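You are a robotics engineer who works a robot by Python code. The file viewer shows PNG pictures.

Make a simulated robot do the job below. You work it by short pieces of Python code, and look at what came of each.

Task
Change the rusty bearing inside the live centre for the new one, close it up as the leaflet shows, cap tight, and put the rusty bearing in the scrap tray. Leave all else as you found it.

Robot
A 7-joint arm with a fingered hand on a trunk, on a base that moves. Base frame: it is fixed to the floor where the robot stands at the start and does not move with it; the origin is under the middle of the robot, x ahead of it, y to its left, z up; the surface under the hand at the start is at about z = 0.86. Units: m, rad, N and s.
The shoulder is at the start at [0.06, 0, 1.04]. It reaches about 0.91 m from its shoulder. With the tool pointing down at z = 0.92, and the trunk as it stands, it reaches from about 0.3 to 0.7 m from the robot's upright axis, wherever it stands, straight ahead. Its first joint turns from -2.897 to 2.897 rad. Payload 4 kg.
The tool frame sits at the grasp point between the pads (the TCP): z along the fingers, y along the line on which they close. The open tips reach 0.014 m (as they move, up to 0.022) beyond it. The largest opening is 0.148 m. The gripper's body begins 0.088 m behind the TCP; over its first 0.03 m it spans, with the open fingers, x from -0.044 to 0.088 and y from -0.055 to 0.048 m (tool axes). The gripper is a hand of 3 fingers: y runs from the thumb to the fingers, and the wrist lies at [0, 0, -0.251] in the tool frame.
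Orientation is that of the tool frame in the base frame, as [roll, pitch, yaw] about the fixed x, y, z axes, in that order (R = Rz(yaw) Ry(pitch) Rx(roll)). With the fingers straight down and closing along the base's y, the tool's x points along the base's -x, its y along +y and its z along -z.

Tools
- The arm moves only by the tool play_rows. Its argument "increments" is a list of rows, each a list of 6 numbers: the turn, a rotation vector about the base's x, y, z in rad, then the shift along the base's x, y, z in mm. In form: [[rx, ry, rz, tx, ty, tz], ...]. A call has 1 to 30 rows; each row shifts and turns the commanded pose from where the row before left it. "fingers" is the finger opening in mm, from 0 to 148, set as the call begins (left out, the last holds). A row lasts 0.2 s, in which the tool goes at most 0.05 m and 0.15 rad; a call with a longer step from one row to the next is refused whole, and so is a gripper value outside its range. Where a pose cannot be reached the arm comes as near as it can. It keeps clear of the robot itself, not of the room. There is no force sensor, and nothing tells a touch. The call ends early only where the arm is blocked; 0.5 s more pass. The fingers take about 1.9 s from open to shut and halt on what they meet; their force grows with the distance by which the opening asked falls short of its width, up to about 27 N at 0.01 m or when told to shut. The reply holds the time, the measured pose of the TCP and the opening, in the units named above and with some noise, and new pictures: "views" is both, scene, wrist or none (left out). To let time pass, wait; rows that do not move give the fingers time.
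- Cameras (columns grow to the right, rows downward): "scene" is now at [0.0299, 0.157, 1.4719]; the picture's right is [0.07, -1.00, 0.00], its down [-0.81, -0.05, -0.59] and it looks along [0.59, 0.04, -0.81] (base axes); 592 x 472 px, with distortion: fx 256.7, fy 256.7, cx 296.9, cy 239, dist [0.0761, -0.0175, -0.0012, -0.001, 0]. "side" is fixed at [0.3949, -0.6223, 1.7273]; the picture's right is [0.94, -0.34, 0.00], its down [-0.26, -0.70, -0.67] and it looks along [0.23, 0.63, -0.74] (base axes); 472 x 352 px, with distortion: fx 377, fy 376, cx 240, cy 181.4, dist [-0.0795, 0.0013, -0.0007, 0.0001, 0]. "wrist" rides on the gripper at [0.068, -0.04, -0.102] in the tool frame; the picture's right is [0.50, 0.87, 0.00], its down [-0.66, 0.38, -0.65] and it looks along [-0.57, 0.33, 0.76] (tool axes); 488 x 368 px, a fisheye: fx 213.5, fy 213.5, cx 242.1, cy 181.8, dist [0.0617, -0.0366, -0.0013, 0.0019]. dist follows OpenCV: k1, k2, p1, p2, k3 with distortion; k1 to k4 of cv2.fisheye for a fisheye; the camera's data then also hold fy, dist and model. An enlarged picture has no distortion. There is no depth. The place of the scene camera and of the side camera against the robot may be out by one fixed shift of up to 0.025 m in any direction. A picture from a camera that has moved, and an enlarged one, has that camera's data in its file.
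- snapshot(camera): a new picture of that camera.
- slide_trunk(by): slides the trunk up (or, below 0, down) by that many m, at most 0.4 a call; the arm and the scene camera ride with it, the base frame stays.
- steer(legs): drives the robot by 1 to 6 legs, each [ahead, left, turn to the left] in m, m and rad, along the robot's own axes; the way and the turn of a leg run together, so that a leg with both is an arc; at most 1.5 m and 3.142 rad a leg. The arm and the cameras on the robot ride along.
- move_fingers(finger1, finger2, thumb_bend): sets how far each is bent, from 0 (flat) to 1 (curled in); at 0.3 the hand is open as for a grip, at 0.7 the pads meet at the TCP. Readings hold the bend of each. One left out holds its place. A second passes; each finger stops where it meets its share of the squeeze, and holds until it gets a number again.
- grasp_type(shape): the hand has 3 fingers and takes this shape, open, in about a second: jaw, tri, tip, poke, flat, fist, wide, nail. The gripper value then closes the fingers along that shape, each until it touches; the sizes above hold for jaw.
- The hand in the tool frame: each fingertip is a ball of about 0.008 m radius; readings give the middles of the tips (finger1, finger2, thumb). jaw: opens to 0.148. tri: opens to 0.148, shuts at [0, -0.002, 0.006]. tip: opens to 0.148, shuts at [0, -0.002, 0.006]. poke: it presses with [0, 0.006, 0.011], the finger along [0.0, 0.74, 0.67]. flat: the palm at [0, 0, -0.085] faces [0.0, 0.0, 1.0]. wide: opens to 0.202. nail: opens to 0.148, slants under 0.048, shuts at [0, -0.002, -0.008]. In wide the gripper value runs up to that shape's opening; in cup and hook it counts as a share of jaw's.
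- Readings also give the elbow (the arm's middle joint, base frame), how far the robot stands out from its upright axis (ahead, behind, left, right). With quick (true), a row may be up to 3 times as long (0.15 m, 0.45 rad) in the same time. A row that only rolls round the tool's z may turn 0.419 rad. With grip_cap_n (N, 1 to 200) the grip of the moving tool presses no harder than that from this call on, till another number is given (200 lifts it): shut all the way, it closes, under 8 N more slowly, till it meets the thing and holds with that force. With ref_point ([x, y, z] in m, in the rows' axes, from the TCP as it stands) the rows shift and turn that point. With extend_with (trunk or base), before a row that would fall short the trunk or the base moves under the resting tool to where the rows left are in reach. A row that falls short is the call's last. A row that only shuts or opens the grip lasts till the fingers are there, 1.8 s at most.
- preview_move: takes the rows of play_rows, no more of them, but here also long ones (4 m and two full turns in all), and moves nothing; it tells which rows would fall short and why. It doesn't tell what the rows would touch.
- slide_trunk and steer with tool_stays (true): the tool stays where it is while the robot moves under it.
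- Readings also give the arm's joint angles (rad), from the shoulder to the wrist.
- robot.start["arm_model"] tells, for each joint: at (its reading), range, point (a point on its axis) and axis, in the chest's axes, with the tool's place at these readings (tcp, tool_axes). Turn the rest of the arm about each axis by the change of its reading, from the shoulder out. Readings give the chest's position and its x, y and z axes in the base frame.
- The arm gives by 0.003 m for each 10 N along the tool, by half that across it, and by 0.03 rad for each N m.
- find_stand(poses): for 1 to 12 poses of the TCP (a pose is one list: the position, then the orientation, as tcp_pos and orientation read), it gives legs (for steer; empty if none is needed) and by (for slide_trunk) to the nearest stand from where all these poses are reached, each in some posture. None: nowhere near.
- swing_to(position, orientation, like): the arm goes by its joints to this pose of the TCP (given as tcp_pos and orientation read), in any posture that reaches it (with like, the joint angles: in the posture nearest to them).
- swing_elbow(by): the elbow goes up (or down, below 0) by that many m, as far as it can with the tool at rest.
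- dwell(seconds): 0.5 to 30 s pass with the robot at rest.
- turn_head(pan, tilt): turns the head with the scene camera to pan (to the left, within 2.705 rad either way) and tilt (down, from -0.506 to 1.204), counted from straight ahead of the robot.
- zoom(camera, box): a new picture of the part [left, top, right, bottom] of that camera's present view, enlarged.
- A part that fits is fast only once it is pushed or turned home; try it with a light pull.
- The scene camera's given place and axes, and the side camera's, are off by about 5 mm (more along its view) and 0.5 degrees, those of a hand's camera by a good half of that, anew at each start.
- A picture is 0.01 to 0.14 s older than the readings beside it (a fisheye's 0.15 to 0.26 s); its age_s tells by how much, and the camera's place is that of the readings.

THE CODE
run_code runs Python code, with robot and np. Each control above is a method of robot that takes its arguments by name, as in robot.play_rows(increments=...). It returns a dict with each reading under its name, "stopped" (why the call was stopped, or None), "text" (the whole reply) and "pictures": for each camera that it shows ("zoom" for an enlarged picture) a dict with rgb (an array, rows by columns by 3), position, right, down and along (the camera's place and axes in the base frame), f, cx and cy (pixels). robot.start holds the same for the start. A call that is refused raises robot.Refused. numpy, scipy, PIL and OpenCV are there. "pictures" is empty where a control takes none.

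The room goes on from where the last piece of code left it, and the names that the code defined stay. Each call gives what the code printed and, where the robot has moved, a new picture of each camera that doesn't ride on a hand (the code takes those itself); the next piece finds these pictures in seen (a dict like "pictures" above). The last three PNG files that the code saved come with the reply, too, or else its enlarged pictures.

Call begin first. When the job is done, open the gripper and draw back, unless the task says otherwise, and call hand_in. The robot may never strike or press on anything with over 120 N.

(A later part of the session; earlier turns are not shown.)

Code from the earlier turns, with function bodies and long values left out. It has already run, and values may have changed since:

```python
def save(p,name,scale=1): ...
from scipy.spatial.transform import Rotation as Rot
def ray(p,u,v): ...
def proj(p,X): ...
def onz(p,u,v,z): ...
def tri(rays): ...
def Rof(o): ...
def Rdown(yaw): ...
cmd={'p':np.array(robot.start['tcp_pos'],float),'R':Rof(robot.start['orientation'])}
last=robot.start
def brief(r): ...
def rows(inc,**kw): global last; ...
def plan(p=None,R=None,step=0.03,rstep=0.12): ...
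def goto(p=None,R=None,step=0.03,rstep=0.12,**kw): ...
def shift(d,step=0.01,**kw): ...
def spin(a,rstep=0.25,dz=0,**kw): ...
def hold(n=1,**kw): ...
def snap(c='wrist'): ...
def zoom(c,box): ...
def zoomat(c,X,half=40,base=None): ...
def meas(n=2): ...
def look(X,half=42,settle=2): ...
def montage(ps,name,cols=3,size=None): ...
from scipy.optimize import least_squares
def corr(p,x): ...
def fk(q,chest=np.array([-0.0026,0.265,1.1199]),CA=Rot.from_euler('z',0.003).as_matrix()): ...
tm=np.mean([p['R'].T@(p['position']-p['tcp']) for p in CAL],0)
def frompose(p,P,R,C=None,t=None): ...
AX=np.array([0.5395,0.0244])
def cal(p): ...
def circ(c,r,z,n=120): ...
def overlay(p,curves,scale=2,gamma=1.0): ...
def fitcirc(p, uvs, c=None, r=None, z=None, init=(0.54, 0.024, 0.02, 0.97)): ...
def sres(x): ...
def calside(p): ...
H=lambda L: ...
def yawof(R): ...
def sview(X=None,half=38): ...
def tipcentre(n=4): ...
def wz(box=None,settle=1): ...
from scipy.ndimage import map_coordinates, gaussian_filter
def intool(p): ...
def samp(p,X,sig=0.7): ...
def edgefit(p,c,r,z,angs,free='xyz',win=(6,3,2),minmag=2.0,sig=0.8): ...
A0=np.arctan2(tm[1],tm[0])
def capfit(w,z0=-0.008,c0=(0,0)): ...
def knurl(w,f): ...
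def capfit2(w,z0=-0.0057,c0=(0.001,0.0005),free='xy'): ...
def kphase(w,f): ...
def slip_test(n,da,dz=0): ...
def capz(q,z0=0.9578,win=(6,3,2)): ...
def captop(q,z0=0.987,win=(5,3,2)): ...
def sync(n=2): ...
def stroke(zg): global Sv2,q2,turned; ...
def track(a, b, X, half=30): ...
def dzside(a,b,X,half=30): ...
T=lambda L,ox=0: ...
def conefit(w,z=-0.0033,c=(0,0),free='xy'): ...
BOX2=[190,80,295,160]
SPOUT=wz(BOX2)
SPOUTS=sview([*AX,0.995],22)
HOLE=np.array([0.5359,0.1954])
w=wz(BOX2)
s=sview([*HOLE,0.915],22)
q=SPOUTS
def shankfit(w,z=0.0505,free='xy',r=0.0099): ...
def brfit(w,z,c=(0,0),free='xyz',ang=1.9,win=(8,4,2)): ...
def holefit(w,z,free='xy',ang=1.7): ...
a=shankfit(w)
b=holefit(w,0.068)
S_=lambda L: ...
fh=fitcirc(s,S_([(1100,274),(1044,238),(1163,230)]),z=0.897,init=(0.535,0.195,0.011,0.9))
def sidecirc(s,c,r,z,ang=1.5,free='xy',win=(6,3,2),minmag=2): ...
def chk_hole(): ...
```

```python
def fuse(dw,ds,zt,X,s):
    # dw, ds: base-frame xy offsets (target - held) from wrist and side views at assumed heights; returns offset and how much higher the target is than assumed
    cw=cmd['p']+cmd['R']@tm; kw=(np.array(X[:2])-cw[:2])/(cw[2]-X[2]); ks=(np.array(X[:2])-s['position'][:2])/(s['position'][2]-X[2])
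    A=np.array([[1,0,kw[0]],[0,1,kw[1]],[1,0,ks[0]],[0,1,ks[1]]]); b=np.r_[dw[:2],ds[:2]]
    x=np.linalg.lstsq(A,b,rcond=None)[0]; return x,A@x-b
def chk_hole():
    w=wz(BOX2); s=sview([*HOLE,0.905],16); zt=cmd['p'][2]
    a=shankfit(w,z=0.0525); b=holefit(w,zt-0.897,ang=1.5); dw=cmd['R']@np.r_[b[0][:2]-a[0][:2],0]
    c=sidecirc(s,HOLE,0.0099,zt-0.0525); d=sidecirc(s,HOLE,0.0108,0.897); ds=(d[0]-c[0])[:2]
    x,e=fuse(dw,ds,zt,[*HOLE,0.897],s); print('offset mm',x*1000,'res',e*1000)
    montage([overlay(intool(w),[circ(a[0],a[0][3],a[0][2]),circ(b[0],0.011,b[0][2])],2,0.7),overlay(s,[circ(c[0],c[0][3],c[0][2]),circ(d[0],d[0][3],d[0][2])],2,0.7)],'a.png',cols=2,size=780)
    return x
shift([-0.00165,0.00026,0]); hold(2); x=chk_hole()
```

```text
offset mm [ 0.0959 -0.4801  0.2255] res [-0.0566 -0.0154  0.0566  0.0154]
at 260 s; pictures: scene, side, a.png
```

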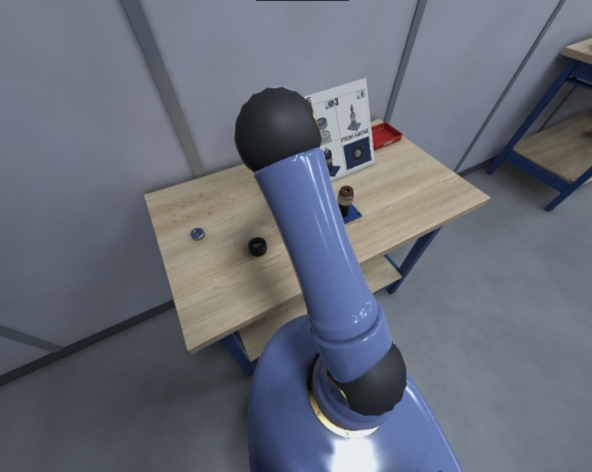

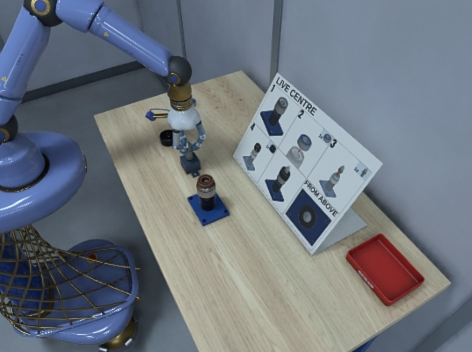

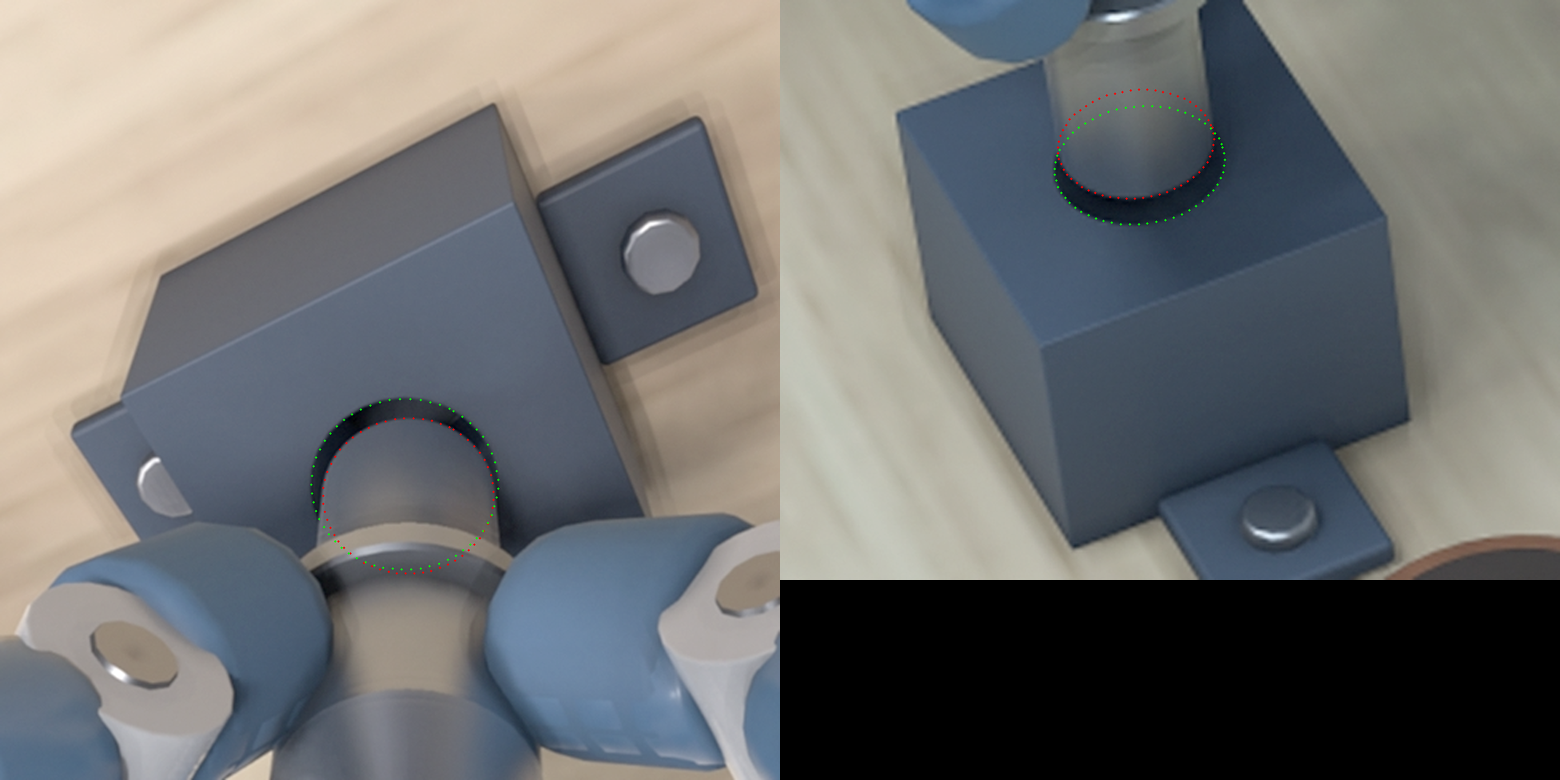

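```python
def descend(steps,Xtrack,view,half=22,tol=1.3,patch=25,step=0.002):
    # go down by steps; stop once the tracked patch lags behind the command
    s0=sview(view,half); X=np.array(Xtrack,float); lag=0; out=[s0]
    for d in steps:
        shift([0,0,-d],step=step); hold(2); s=sview(view,half); m=dzside(s0,s,X,patch); lag+=d*1000+m[0]; X[2]+=m[0]/1000; s0=s; out.append(s)
        print('cmd z',round(cmd['p'][2],4),'moved',m,'lag',round(lag,2),last['tcp_pos'],last['width'])
        if lag>tol or last['stopped']: print('contact'); break
    return out
shift([0,-0.0003,0])
O=descend([0.004,0.004,0.006,0.008,0.006,0.002,0.002,0.002,0.002,0.002,0.002],cmd['p']+[0,0,0.006],[*HOLE,0.93],28)
w=wz(); print(conefit(w)); montage([O[-1],w],'a.png',cols=2,size=750)
```

```text
cmd z 0.949 moved (-2.97, -1.73, 0.99) lag 1.03 [0.5344, 0.195, 0.9489] 0.0206
cmd z 0.945 moved (-4.49, 1.27, 0.98) lag 0.54 [0.5342, 0.1943, 0.9449] 0.0206
cmd z 0.939 moved (-6.24, 1.23, 0.99) lag 0.3 [0.5348, 0.194, 0.9387] 0.0206
cmd z 0.931 moved (-8.45, -3.12, 0.98) lag -0.15 [0.5336, 0.1961, 0.9302] 0.0206
cmd z 0.925 moved (-5.82, 1.2, 0.99) lag 0.03 [0.5346, 0.1956, 0.9246] 0.0206
cmd z 0.923 moved (-1.7, 0.44, 0.99) lag 0.33 [0.5339, 0.1953, 0.9207] 0.0206
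cmd z 0.921 moved (-3.17, -0.01, 0.99) lag -0.84 [0.5333, 0.1941, 0.9195] 0.0206
cmd z 0.919 moved (-1.72, 0.48, 0.99) lag -0.56 [0.5344, 0.1958, 0.9183] 0.0206
cmd z 0.917 moved (-1.55, 0.68, 0.99) lag -0.11 [0.5346, 0.1936, 0.9161] 0.0206
cmd z 0.915 moved (-0.15, -1.11, 0.99) lag 1.74 [0.5337, 0.1948, 0.9155] 0.0206
contact
(array([-0.0005,  0.0002, -0.0033,  0.012 ]), 0.012202583403048396, 37)
at 273 s; pictures: scene, side, a.png
```

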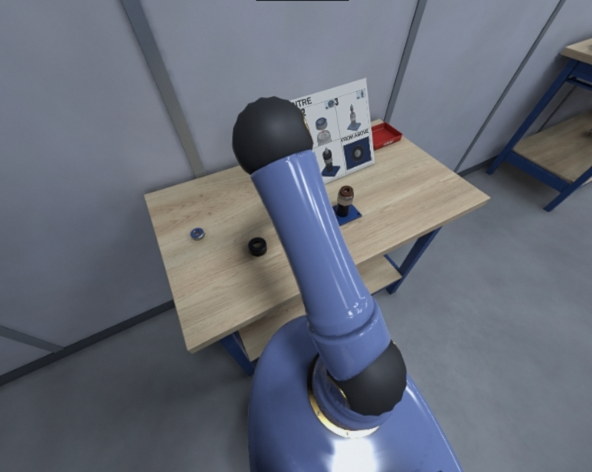

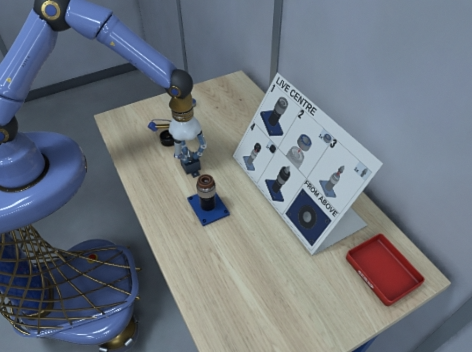

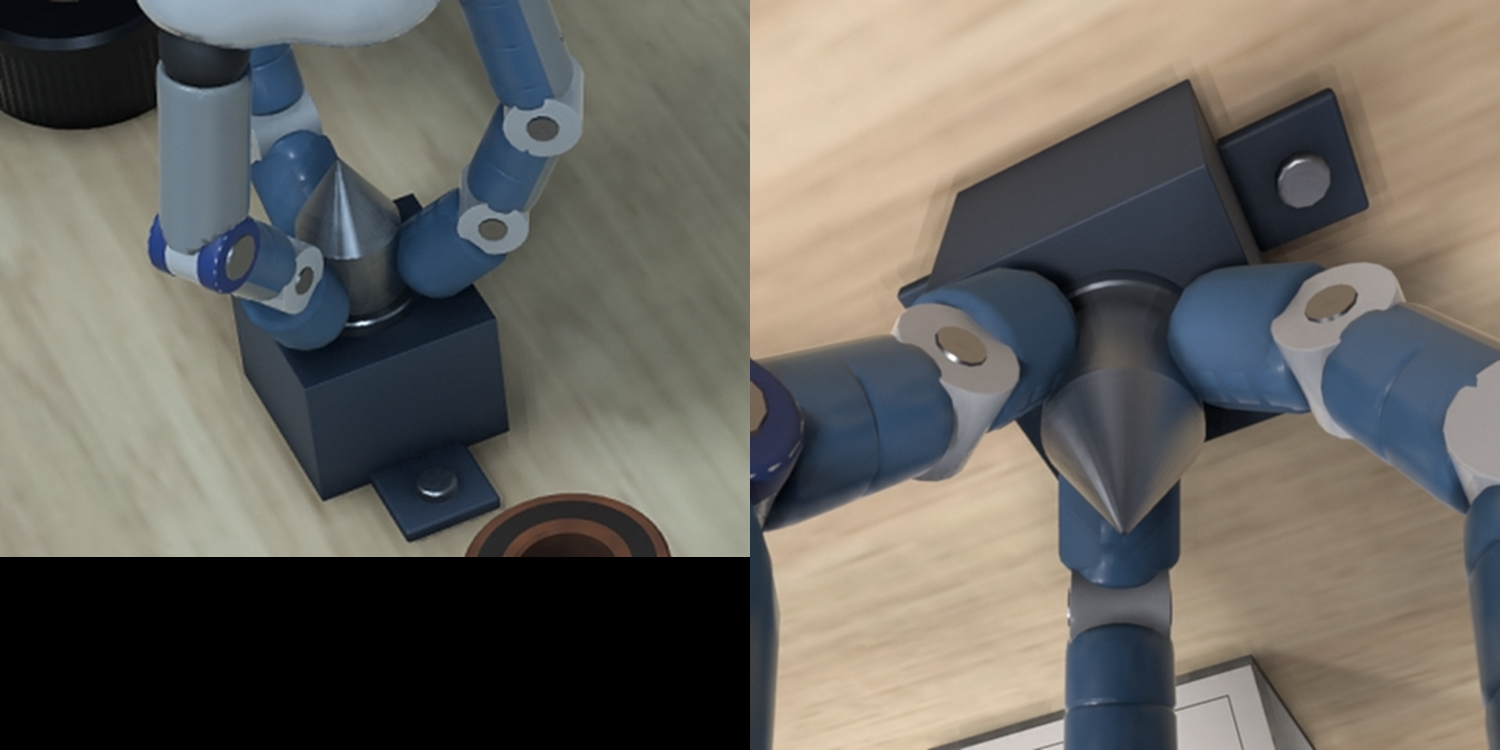

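```python
shift([0,0,0.001]); hold(3,fingers=46); HOLDCMD=cmd['p'].copy(); w=wz(); SPHELD=w; print(conefit(w),HOLDCMD)
goto([*cmd['p'][:2],0.96],step=0.01); goto([*cmd['p'][:2],1.03]); hold(1,fingers=58); goto([*AX,1.03]); goto([*AX,0.995],step=0.012); hold(2)
w=wz(); f=brfit(w,0.995-0.9773,free='xy',ang=3.14); print(f, brfit(w,0.995-0.9773,free='xyr',ang=3.14),brfit(SPOUT,1.0467-0.9773,free='xyr')); brief(last)
s=sview([*AX,0.975],20)
montage([overlay(intool(w),[circ(f[0],0.018,f[0][2])],2,0.7),s],'a.png',cols=2,size=750)
```

```text
(array([-0.0007,  0.0001, -0.0033,  0.012 ]), 0.01712615791519413, 31) [0.5336 0.1942 0.916 ]
(array([-0.0002, -0.0005,  0.0177,  0.018 ]), 0.9721562735363527, 80) (array([-0.0011,  0.0005,  0.0177,  0.0193]), 0.5099089863139539, 53) (array([-0.0007,  0.0005,  0.0694,  0.0183]), 0.02193110414903591, 80)
t 281.9 tcp [0.5399, 0.0233, 0.9939] ori [-3.141, 0.001, 2.304] w 0.0562 bend [0.54, 0.54, 0.55] q [0.063, 0.738, -0.632, 1.405, 0.452, 1.141, -1.492] stop None
at 282 s; pictures: scene, side, a.png
```

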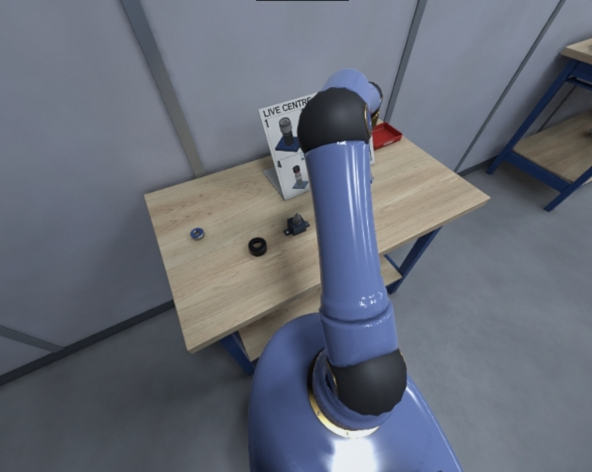

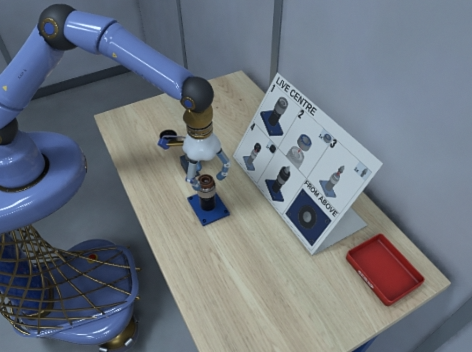

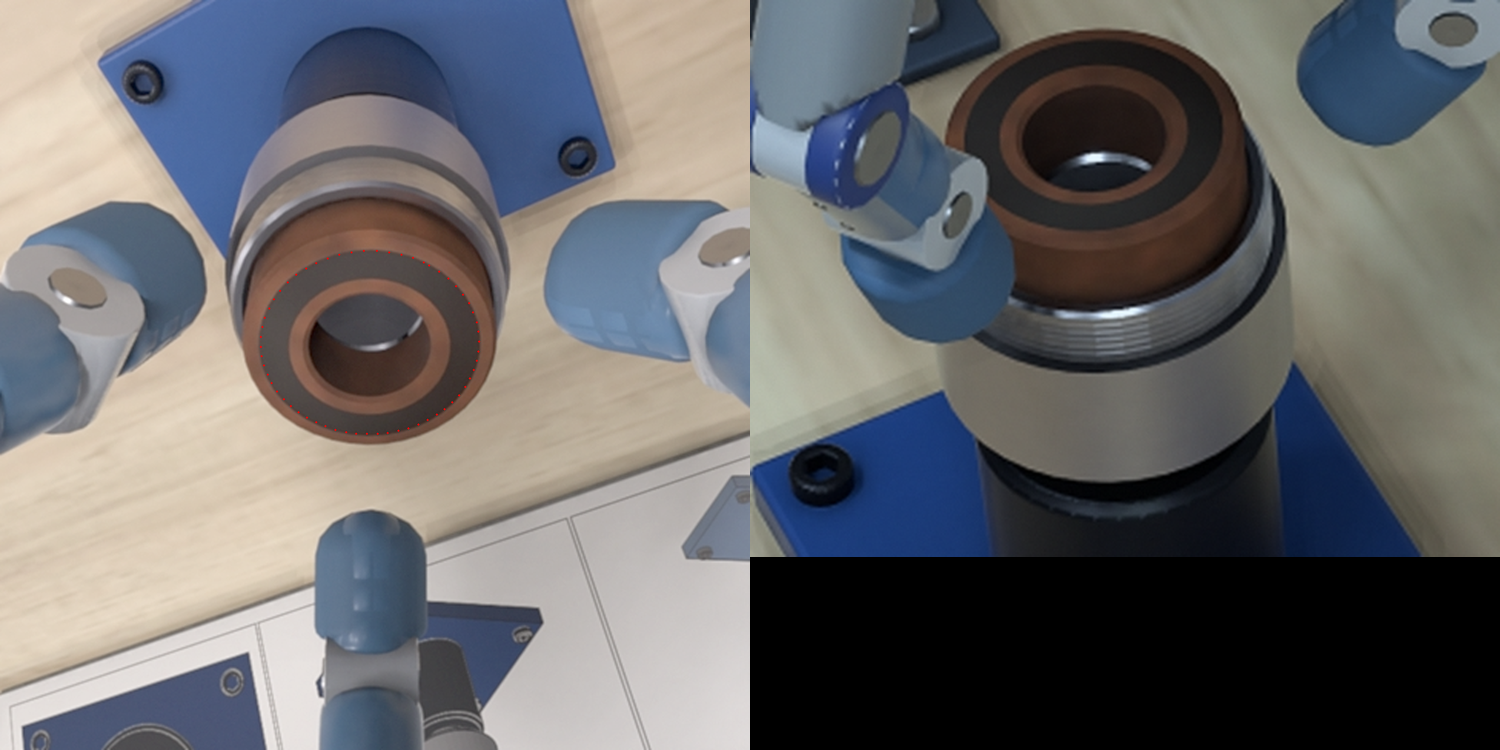

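```python
def mpts(pose,r,dz,a):
    Rm=Rot.from_rotvec([pose[3],pose[4],0]).as_matrix()
    return np.c_[r*np.cos(a),r*np.sin(a),np.full(len(a),dz)]@Rm.T+pose[:3]
def multifit(p,circles,pose0,free=(0,1,2),win=(5,3,2),minmag=2.0,sig=0.8,search=0.002):
    g=np.stack([gaussian_filter(np.log(p['rgb'][...,k].astype(float)+12),sig) for k in range(3)],-1)*50
    pose=np.r_[pose0,np.zeros(5-len(pose0))].astype(float); free=list(free)
    def P(ps,da=0): return proj(p,np.vstack([mpts(ps,r,dz,np.array(a)+da) for r,dz,a in circles]))
    def normals(ps):
        uv=P(ps); t=P(ps,1e-3)-uv; t/=np.linalg.norm(t,axis=1)[:,None]; return uv,np.c_[t[:,1],-t[:,0]]
    def S(Q,o=1): return np.stack([map_coordinates(g[...,k],[Q[...,1],Q[...,0]],order=o,mode='nearest') for k in range(3)],-1)
    if search:
        uv,n=normals(pose); best=(-1,None)
        for dx in np.arange(-search,search+1e-9,0.0003):
            for dy in np.arange(-search,search+1e-9,0.0003):
                ps=pose+[dx,dy,0,0,0]; u=P(ps); sc=np.minimum(np.linalg.norm(S(u+1.5*n)-S(u-1.5*n),axis=1),30).mean()
                if sc>best[0]: best=(sc,ps)
        pose=best[1]
    for w in win:
        uv,n=normals(pose); d=np.arange(-w-0.5,w+0.51,0.25); prof=S(uv[:,None]+d[None,:,None]*n[:,None],3)
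        gr=np.linalg.norm(prof[:,4:]-prof[:,:-4],axis=-1); j=gr.argmax(1); E=uv+d[2:-2][j][:,None]*n
        ok=(gr.max(1)>minmag)&(j>0)&(j<gr.shape[1]-1)
        def f(x):
            ps=pose.copy(); ps[free]=x; return ((P(ps)-E)*n).sum(1)[ok]
        s=least_squares(f,pose[free],x_scale=np.array([1e-4,1e-4,1e-4,1e-2,1e-2])[free],loss='soft_l1',f_scale=0.4); pose[free]=s.x
    return pose,round(float(np.median(np.abs(s.fun))),2),int(ok.sum())
def mcurves(pose,circles): return [mpts(pose,r,dz,np.linspace(0,2*np.pi,120)) for r,dz,a in circles]
FULL=np.linspace(0,2*np.pi,72,endpoint=False)
print(edgefit(intool(w),(-0.0005,0),0.0183,0.0177,FULL,free='xyr',win=(3,2)),edgefit(intool(w),(-0.0005,0),0.013,0.0177,FULL,free='xyr',win=(3,2)))
print(edgefit(s,AX,0.0183,0.9773,FULL,free='xyr',win=(3,2)),edgefit(s,AX,0.013,0.9773,FULL,free='xyr',win=(3,2)))
OLDSIDE=s
```

```text
(array([-0.0003, -0.0005,  0.0177,  0.0182]), 0.019310060479465357, 72) (array([-0.0003, -0.0004,  0.0177,  0.0134]), 0.02755178855684686, 72)
(array([0.5393, 0.0243, 0.9773, 0.018 ]), 0.04769982634408437, 68) (array([0.5393, 0.0243, 0.9773, 0.0132]), 0.015977547736302333, 72)
at 282 s; pictures: none, as the robot has not moved
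```

```python
SEAL=[(0.0182,0,FULL),(0.0134,0,FULL)]
shift([-0.0002,-0.0005,0]); hold(2,fingers=52); goto([*cmd['p'][:2],0.9797],step=0.005); hold(2)
w=wz(); f=multifit(intool(w),SEAL,[0,0,0.0024]); print('open',f); L=[w]; Sv=[sview([*AX,0.975],22)]
hold(4,fingers=0,grip_cap_n=5); hold(3,fingers=0,grip_cap_n=12); brief(last); print(tipcentre(2))
w=wz(); f=multifit(intool(w),SEAL,[0,0,0.0024],free=(0,1,2,3,4)); print('shut',f); L.append(w); Sv.append(sview([*AX,0.975],22))
shift([0,0,0.003],step=0.001); hold(1)
w=wz(); f=multifit(intool(w),SEAL,f[0],free=(0,1,2,3,4)); print('up',f); L.append(w); Sv.append(sview([*AX,0.975],22)); brief(last)
montage(L+Sv,'a.png')
```

```text
open (array([0.0002, 0.0002, 0.0029, 0.    , 0.    ]), 0.25, 144)
t 287.4 tcp [0.5397, 0.0238, 0.9803] ori [3.141, 0.002, 2.305] w 0.0381 bend [0.6, 0.6, 0.6] q [0.07, 0.756, -0.62, 1.421, 0.461, 1.108, -1.501] stop None
(array([ 0.0008, -0.0005]), np.float64(0.026603618582290076), array([[ 0.0235,  0.0134,  0.0052],
       [-0.0221,  0.013 ,  0.0064],
       [ 0.0001, -0.0271,  0.0068]]))
shut (array([ 0.0004, -0.0002,  0.0026, -0.0095, -0.0014]), 0.23, 144)
up (array([ 0.0004, -0.0002,  0.0026, -0.0107, -0.0014]), 0.25, 144)
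t 289.9 tcp [0.5396, 0.0239, 0.9815] ori [3.141, 0.002, 2.305] w 0.0379 bend [0.6, 0.6, 0.6] q [0.07, 0.754, -0.62, 1.415, 0.459, 1.115, -1.497] stop None
at 290 s; pictures: scene, side, a.png
```

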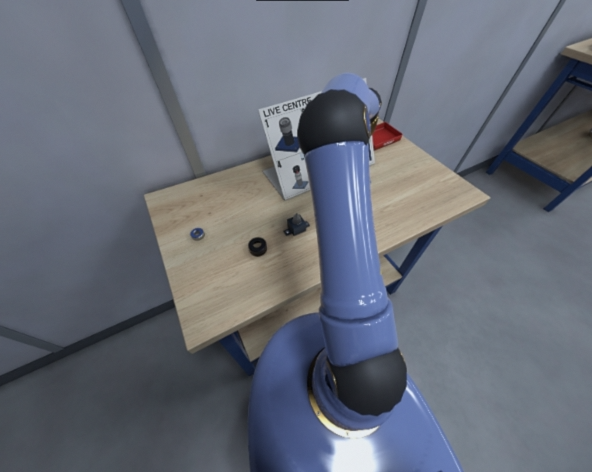

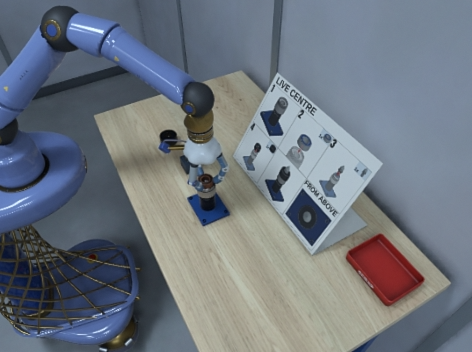

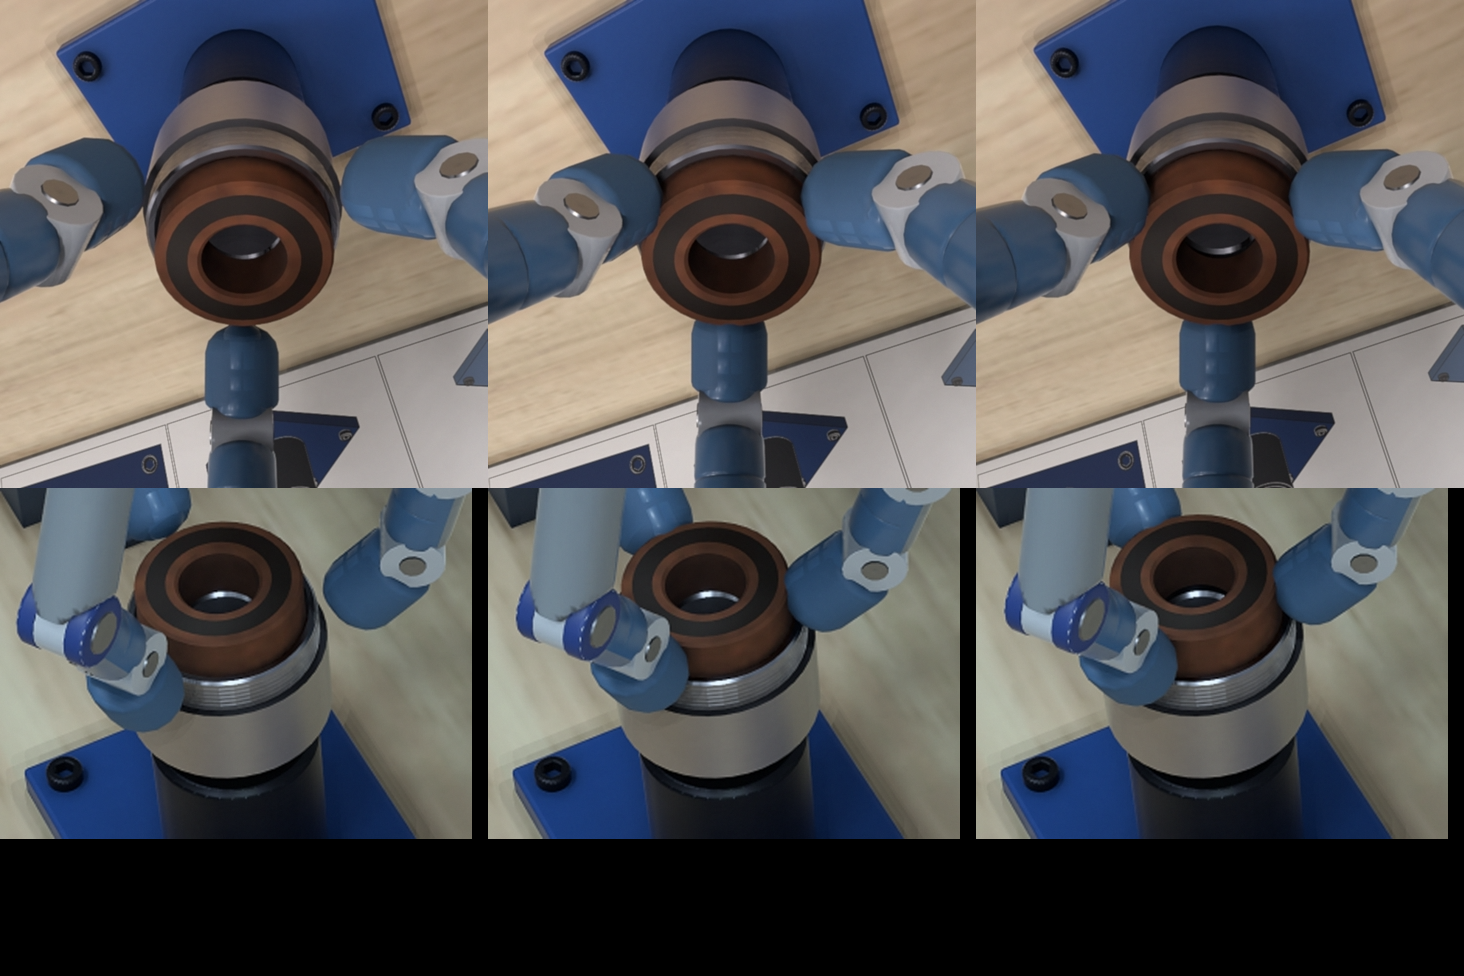

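```python
shift([0,0,0.005],step=0.001); hold(1); OLDUP=wz(); OLDUPS=sview([*AX,0.975],20); OLDUPCMD=cmd['p'].copy(); f=multifit(intool(OLDUP),SEAL,f[0],free=(0,1,2,3,4)); print(f)
shift([0,0,0.03],step=0.005); w=wz(); f=multifit(intool(w),SEAL,f[0],free=(0,1,2,3,4)); print(f)
OLDSPOT=np.array([0.50,-0.11])
goto([*OLDSPOT,cmd['p'][2]],step=0.02); goto([*OLDSPOT,0.887],step=0.015); hold(2)
w=wz(); f=multifit(intool(w),SEAL,f[0],free=(0,1,2,3,4)); print(f); brief(last)
O=descend([0.003,0.002,0.0015,0.0015,0.0015,0.0015],[*OLDSPOT,0.884],[*OLDSPOT,0.885],22,patch=50)
EMPTY=sview([*AX,0.965],18)
montage([O[-1],w],'a.png',cols=2,size=700); save(EMPTY,'b.png',2)
```

```text
(array([0.0002, 0.0002, 0.0026, 0.0153, 0.0086]), 0.24, 144)
(array([ 0.0005, -0.0002,  0.0025,  0.0038,  0.0031]), 0.24, 144)
(array([ 0.0007, -0.0002,  0.0024, -0.0008, -0.0034]), 0.24, 144)
t 298.5 tcp [0.4993, -0.1099, 0.8874] ori [-3.141, 0.002, 2.304] w 0.0387 bend [0.6, 0.61, 0.59] q [0.393, 0.998, -0.55, 1.251, 0.538, 1.031, -1.744] stop None
cmd z 0.884 moved (-2.98, -1.97, 0.98) lag 0.02 [0.4993, -0.1087, 0.8834] 0.0387
cmd z 0.882 moved (-2.77, 4.49, 0.98) lag -0.75 [0.499, -0.1092, 0.8805] 0.0387
cmd z 0.8805 moved (-1.56, 0.71, 0.99) lag -0.81 [0.5007, -0.1095, 0.8787] 0.0387
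cmd z 0.879 moved (-3.05, -0.11, 0.99) lag -2.36 [0.5004, -0.1105, 0.8781] 0.0387
cmd z 0.8775 moved (0.74, 0.56, 0.99) lag -0.12 [0.5005, -0.1093, 0.8769] 0.0388
cmd z 0.876 moved (0.12, -0.54, 0.99) lag 1.5 [0.5001, -0.1091, 0.8766] 0.0389
contact
at 305 s; pictures: scene, side, a.png, b.png
```

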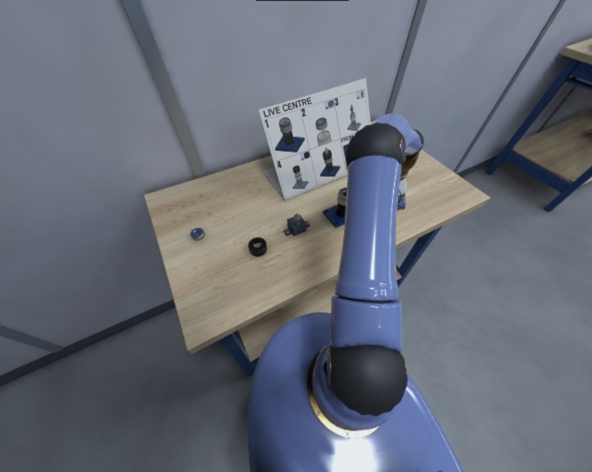

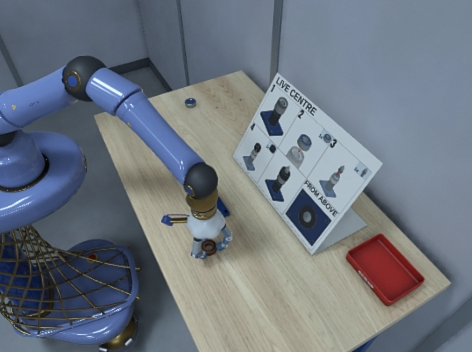

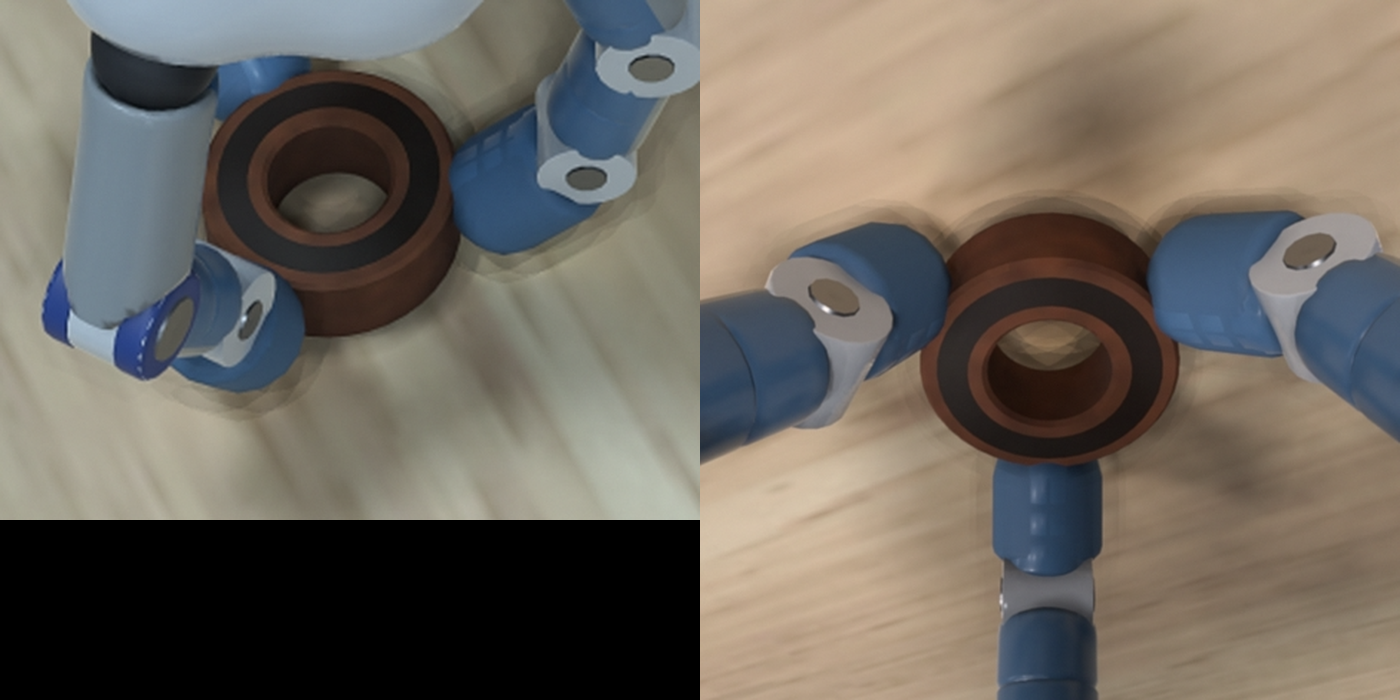

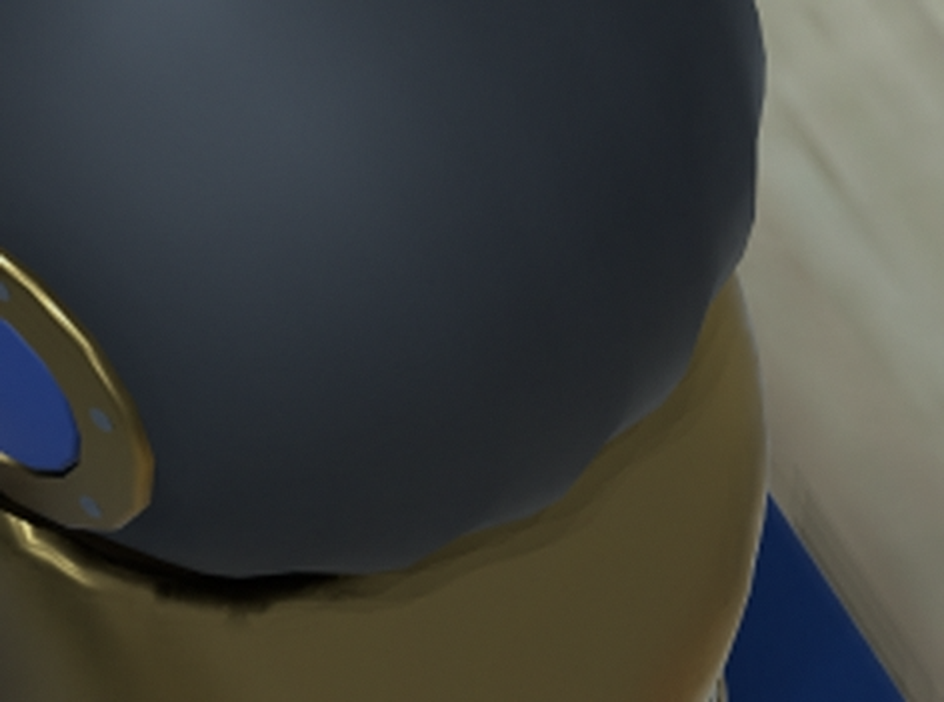

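```python
shift([0,0,0.002]); hold(3,fingers=62); OLDCMD=cmd['p'].copy()
goto([*OLDSPOT,0.92],step=0.012); goto([*OLDSPOT,1.02]); goto([*AX,1.02]); goto([*AX,0.995],step=0.012); hold(2)
SEATW=wz([180,90,305,190]); SEATS=sview([*AX,0.965],18); SEATCMD=cmd['p'].copy()
save(SEATW,'a.png',2); save(SEATS,'b.png',2)
goto([*AX,1.03]); NB=np.array([0.6176,0.509])
print(robot.preview_move(increments=[[0,0,0,*((np.r_[NB,1.0]-cmd['p'])*1000)],[0,0,0,0,0,-122]])['text'])
goto([*NB,1.0]); goto([*NB,0.91],step=0.02); hold(2); brief(last)
w=wz(); f=multifit(intool(w),SEAL,[0,0,0.034],search=0.005); print(f)
save(overlay(intool(w),mcurves(f[0],SEAL),2,0.8),'c.png')
```

```text
every row is in reach
fingertips at the last pose, as now bent (base frame): [[0.61, 0.548, 0.871], [0.655, 0.497, 0.872], [0.59, 0.484, 0.872]]
t 319.1 tcp [0.6179, 0.5102, 0.9085] ori [-3.14, 0.003, 2.303] w 0.0625 bend [0.53, 0.53, 0.53] q [-0.656, 1.063, -0.52, 1.012, 0.489, 1.173, -0.552] stop None
(array([-0.0013,  0.0008,  0.0341,  0.    ,  0.    ]), 0.25, 144)
at 319 s; pictures: scene, side, a.png, b.png, c.png
```

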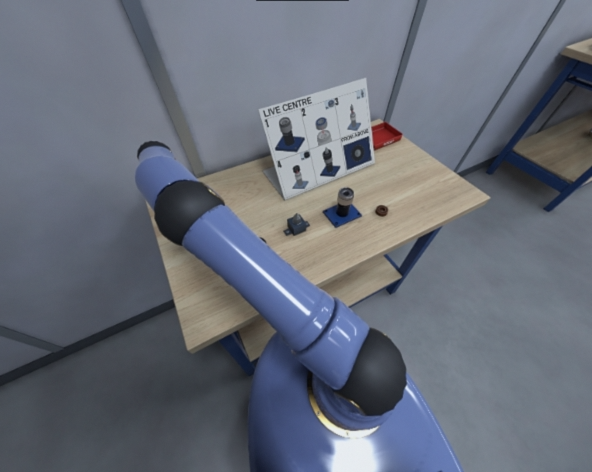

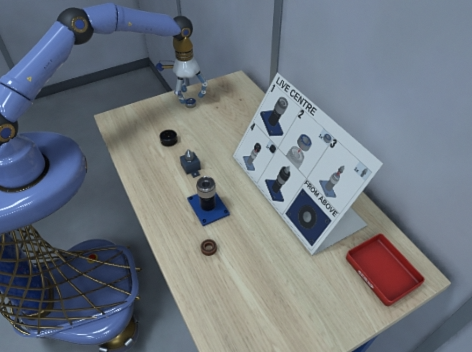

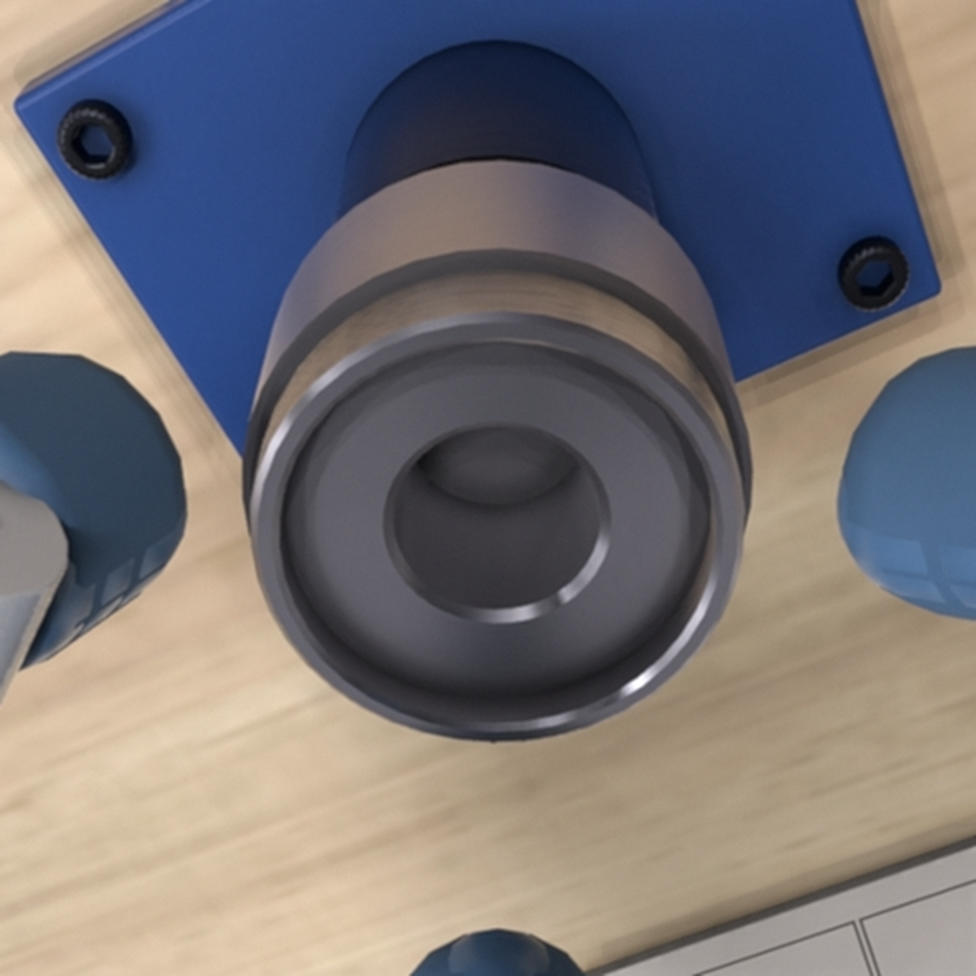

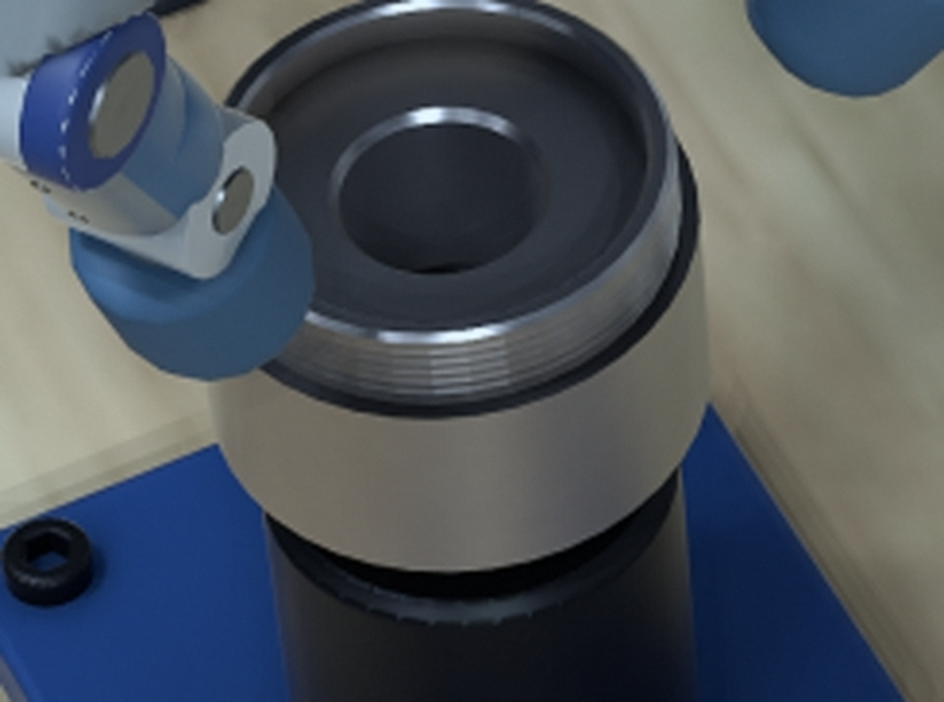

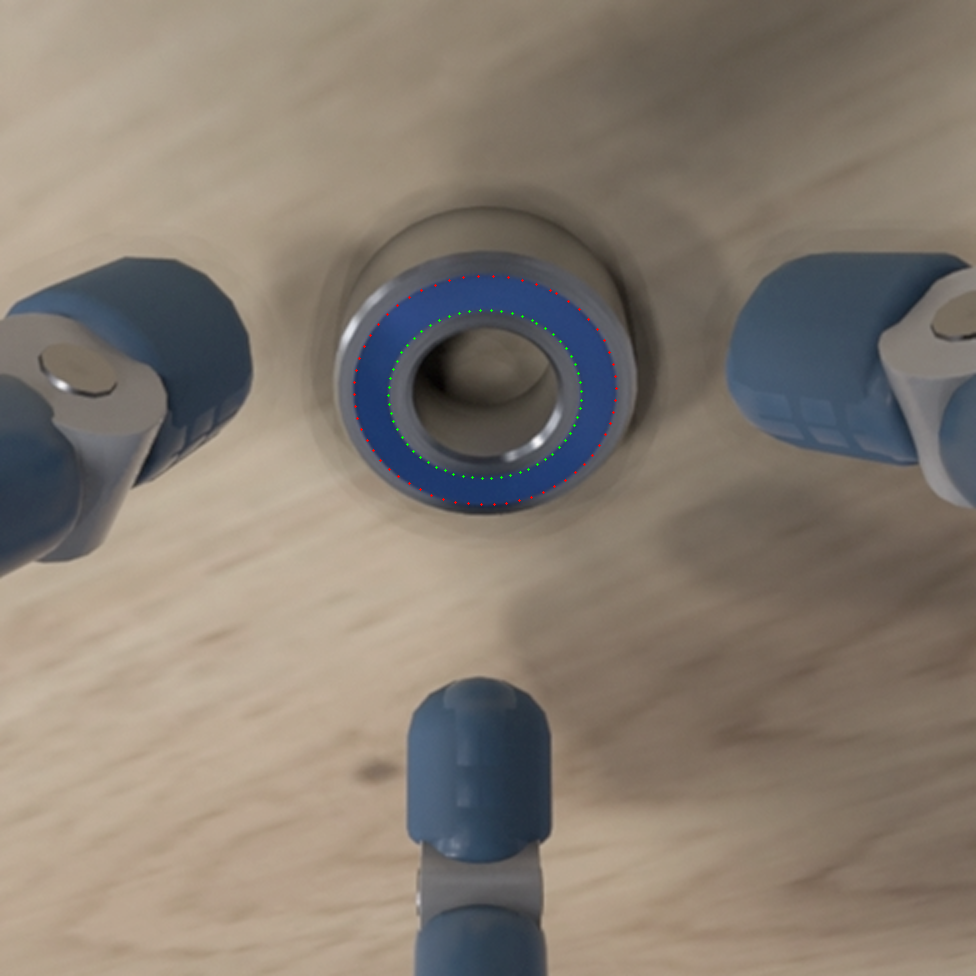

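```python
def tobase(v): return cmd['R']@np.array(v,float)
d=tobase([f[0][0]-0.0003,f[0][1],0]); shift(d); hold(1,fingers=54); shift([0,0,-(f[0][2]-0.008)],step=0.008); hold(2)
w=wz(); f=multifit(intool(w),SEAL,[0,0,0.008]); print(f)
d=tobase([f[0][0]-0.0003,f[0][1],f[0][2]-0.0028]); shift(d,step=0.002); hold(2)
w=wz(); f=multifit(intool(w),SEAL,[0,0,0.0028]); print(f); L=[w]; brief(last)
hold(4,fingers=0,grip_cap_n=5); hold(3,fingers=0,grip_cap_n=12); brief(last)
w=wz(); f=multifit(intool(w),SEAL,f[0],free=(0,1,2,3,4)); print('shut',f); L.append(w)
shift([0,0,0.012],step=0.003); hold(1)
w=wz(); f=multifit(intool(w),SEAL,f[0],free=(0,1,2,3,4)); print('up',f); L.append(w); brief(last)
montage(L,'a.png')
```

```text
(array([ 0.0003, -0.0005,  0.0073,  0.    ,  0.    ]), 0.24, 144)
(array([ 0.0005, -0.0005,  0.0042,  0.    ,  0.    ]), 0.24, 144)
t 324.4 tcp [0.6218, 0.5099, 0.8783] ori [-3.14, 0.003, 2.303] w 0.0532 bend [0.56, 0.55, 0.56] q [-0.646, 1.112, -0.501, 1.009, 0.494, 1.126, -0.555] stop None
t 327.0 tcp [0.6219, 0.5099, 0.878] ori [-3.14, 0.003, 2.303] w 0.0359 bend [0.6, 0.6, 0.61] q [-0.646, 1.112, -0.501, 1.009, 0.494, 1.126, -0.555] stop None
shut (array([-0.0002, -0.0027,  0.003 ,  0.0184,  0.0401]), 0.65, 64)
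up (array([-0.0006, -0.0025,  0.0038,  0.0053,  0.03  ]), 0.72, 60)
t 329.3 tcp [0.6194, 0.51, 0.8909] ori [-3.14, 0.003, 2.303] w 0.0359 bend [0.6, 0.6, 0.61] q [-0.648, 1.089, -0.503, 1.016, 0.487, 1.14, -0.553] stop None
at 329 s; pictures: scene, side, a.png
```

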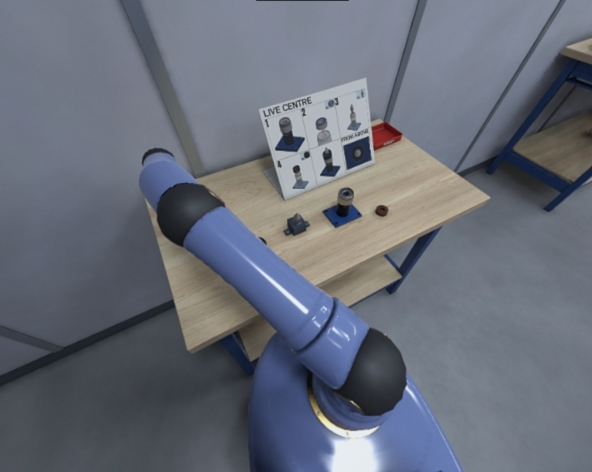

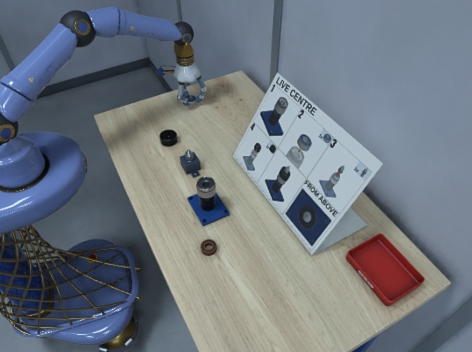

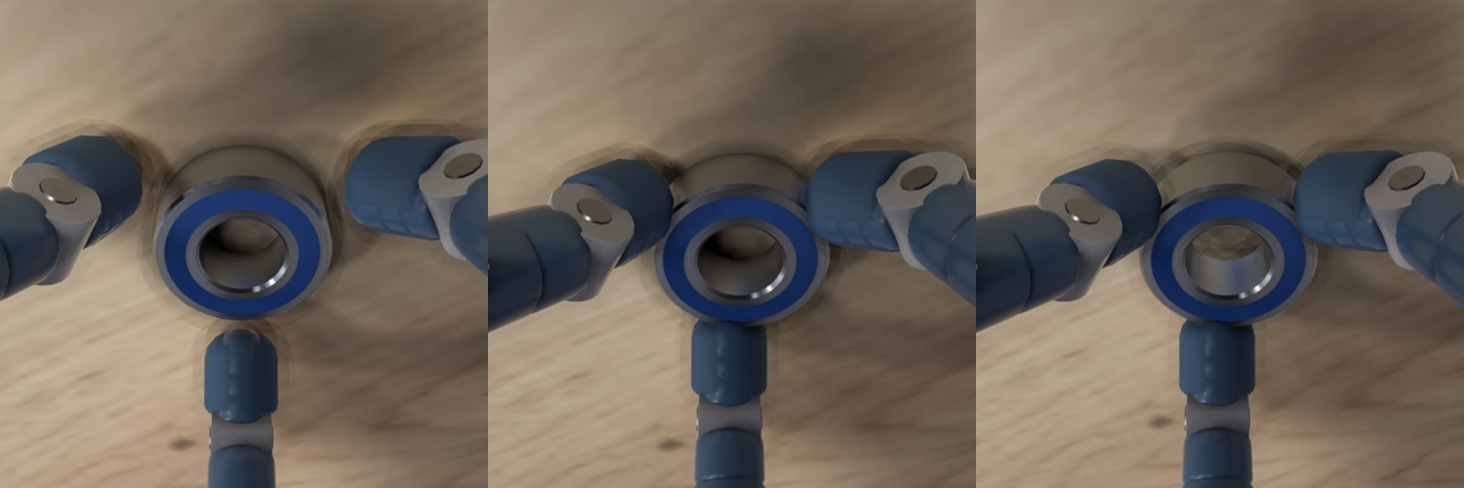

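```python
for w in L:
    f=multifit(intool(w),SEAL,[0,0.001,0.004],search=0.004); f=multifit(intool(w),SEAL,f[0],free=(0,1,2,3,4),search=0); print(f)
print(tipcentre(3))
save(overlay(intool(w),mcurves(f[0],SEAL),2,0.6),'a.png')
```

```text
(array([ 0.0004, -0.0005,  0.0043, -0.0018, -0.0037]), 0.25, 144)
(array([ 0.0002,  0.0024,  0.0037, -0.0083, -0.0037]), 0.22, 144)
(array([ 0.0002,  0.0024,  0.0037, -0.0091, -0.0034]), 0.24, 144)
(array([0.0006, 0.0014]), np.float64(0.02595031751387898), array([[ 0.0234,  0.0139,  0.0053],
       [-0.0227,  0.0128,  0.0054],
       [ 0.0001, -0.0245,  0.0061]]))
at 330 s; pictures: scene, side, a.png
```

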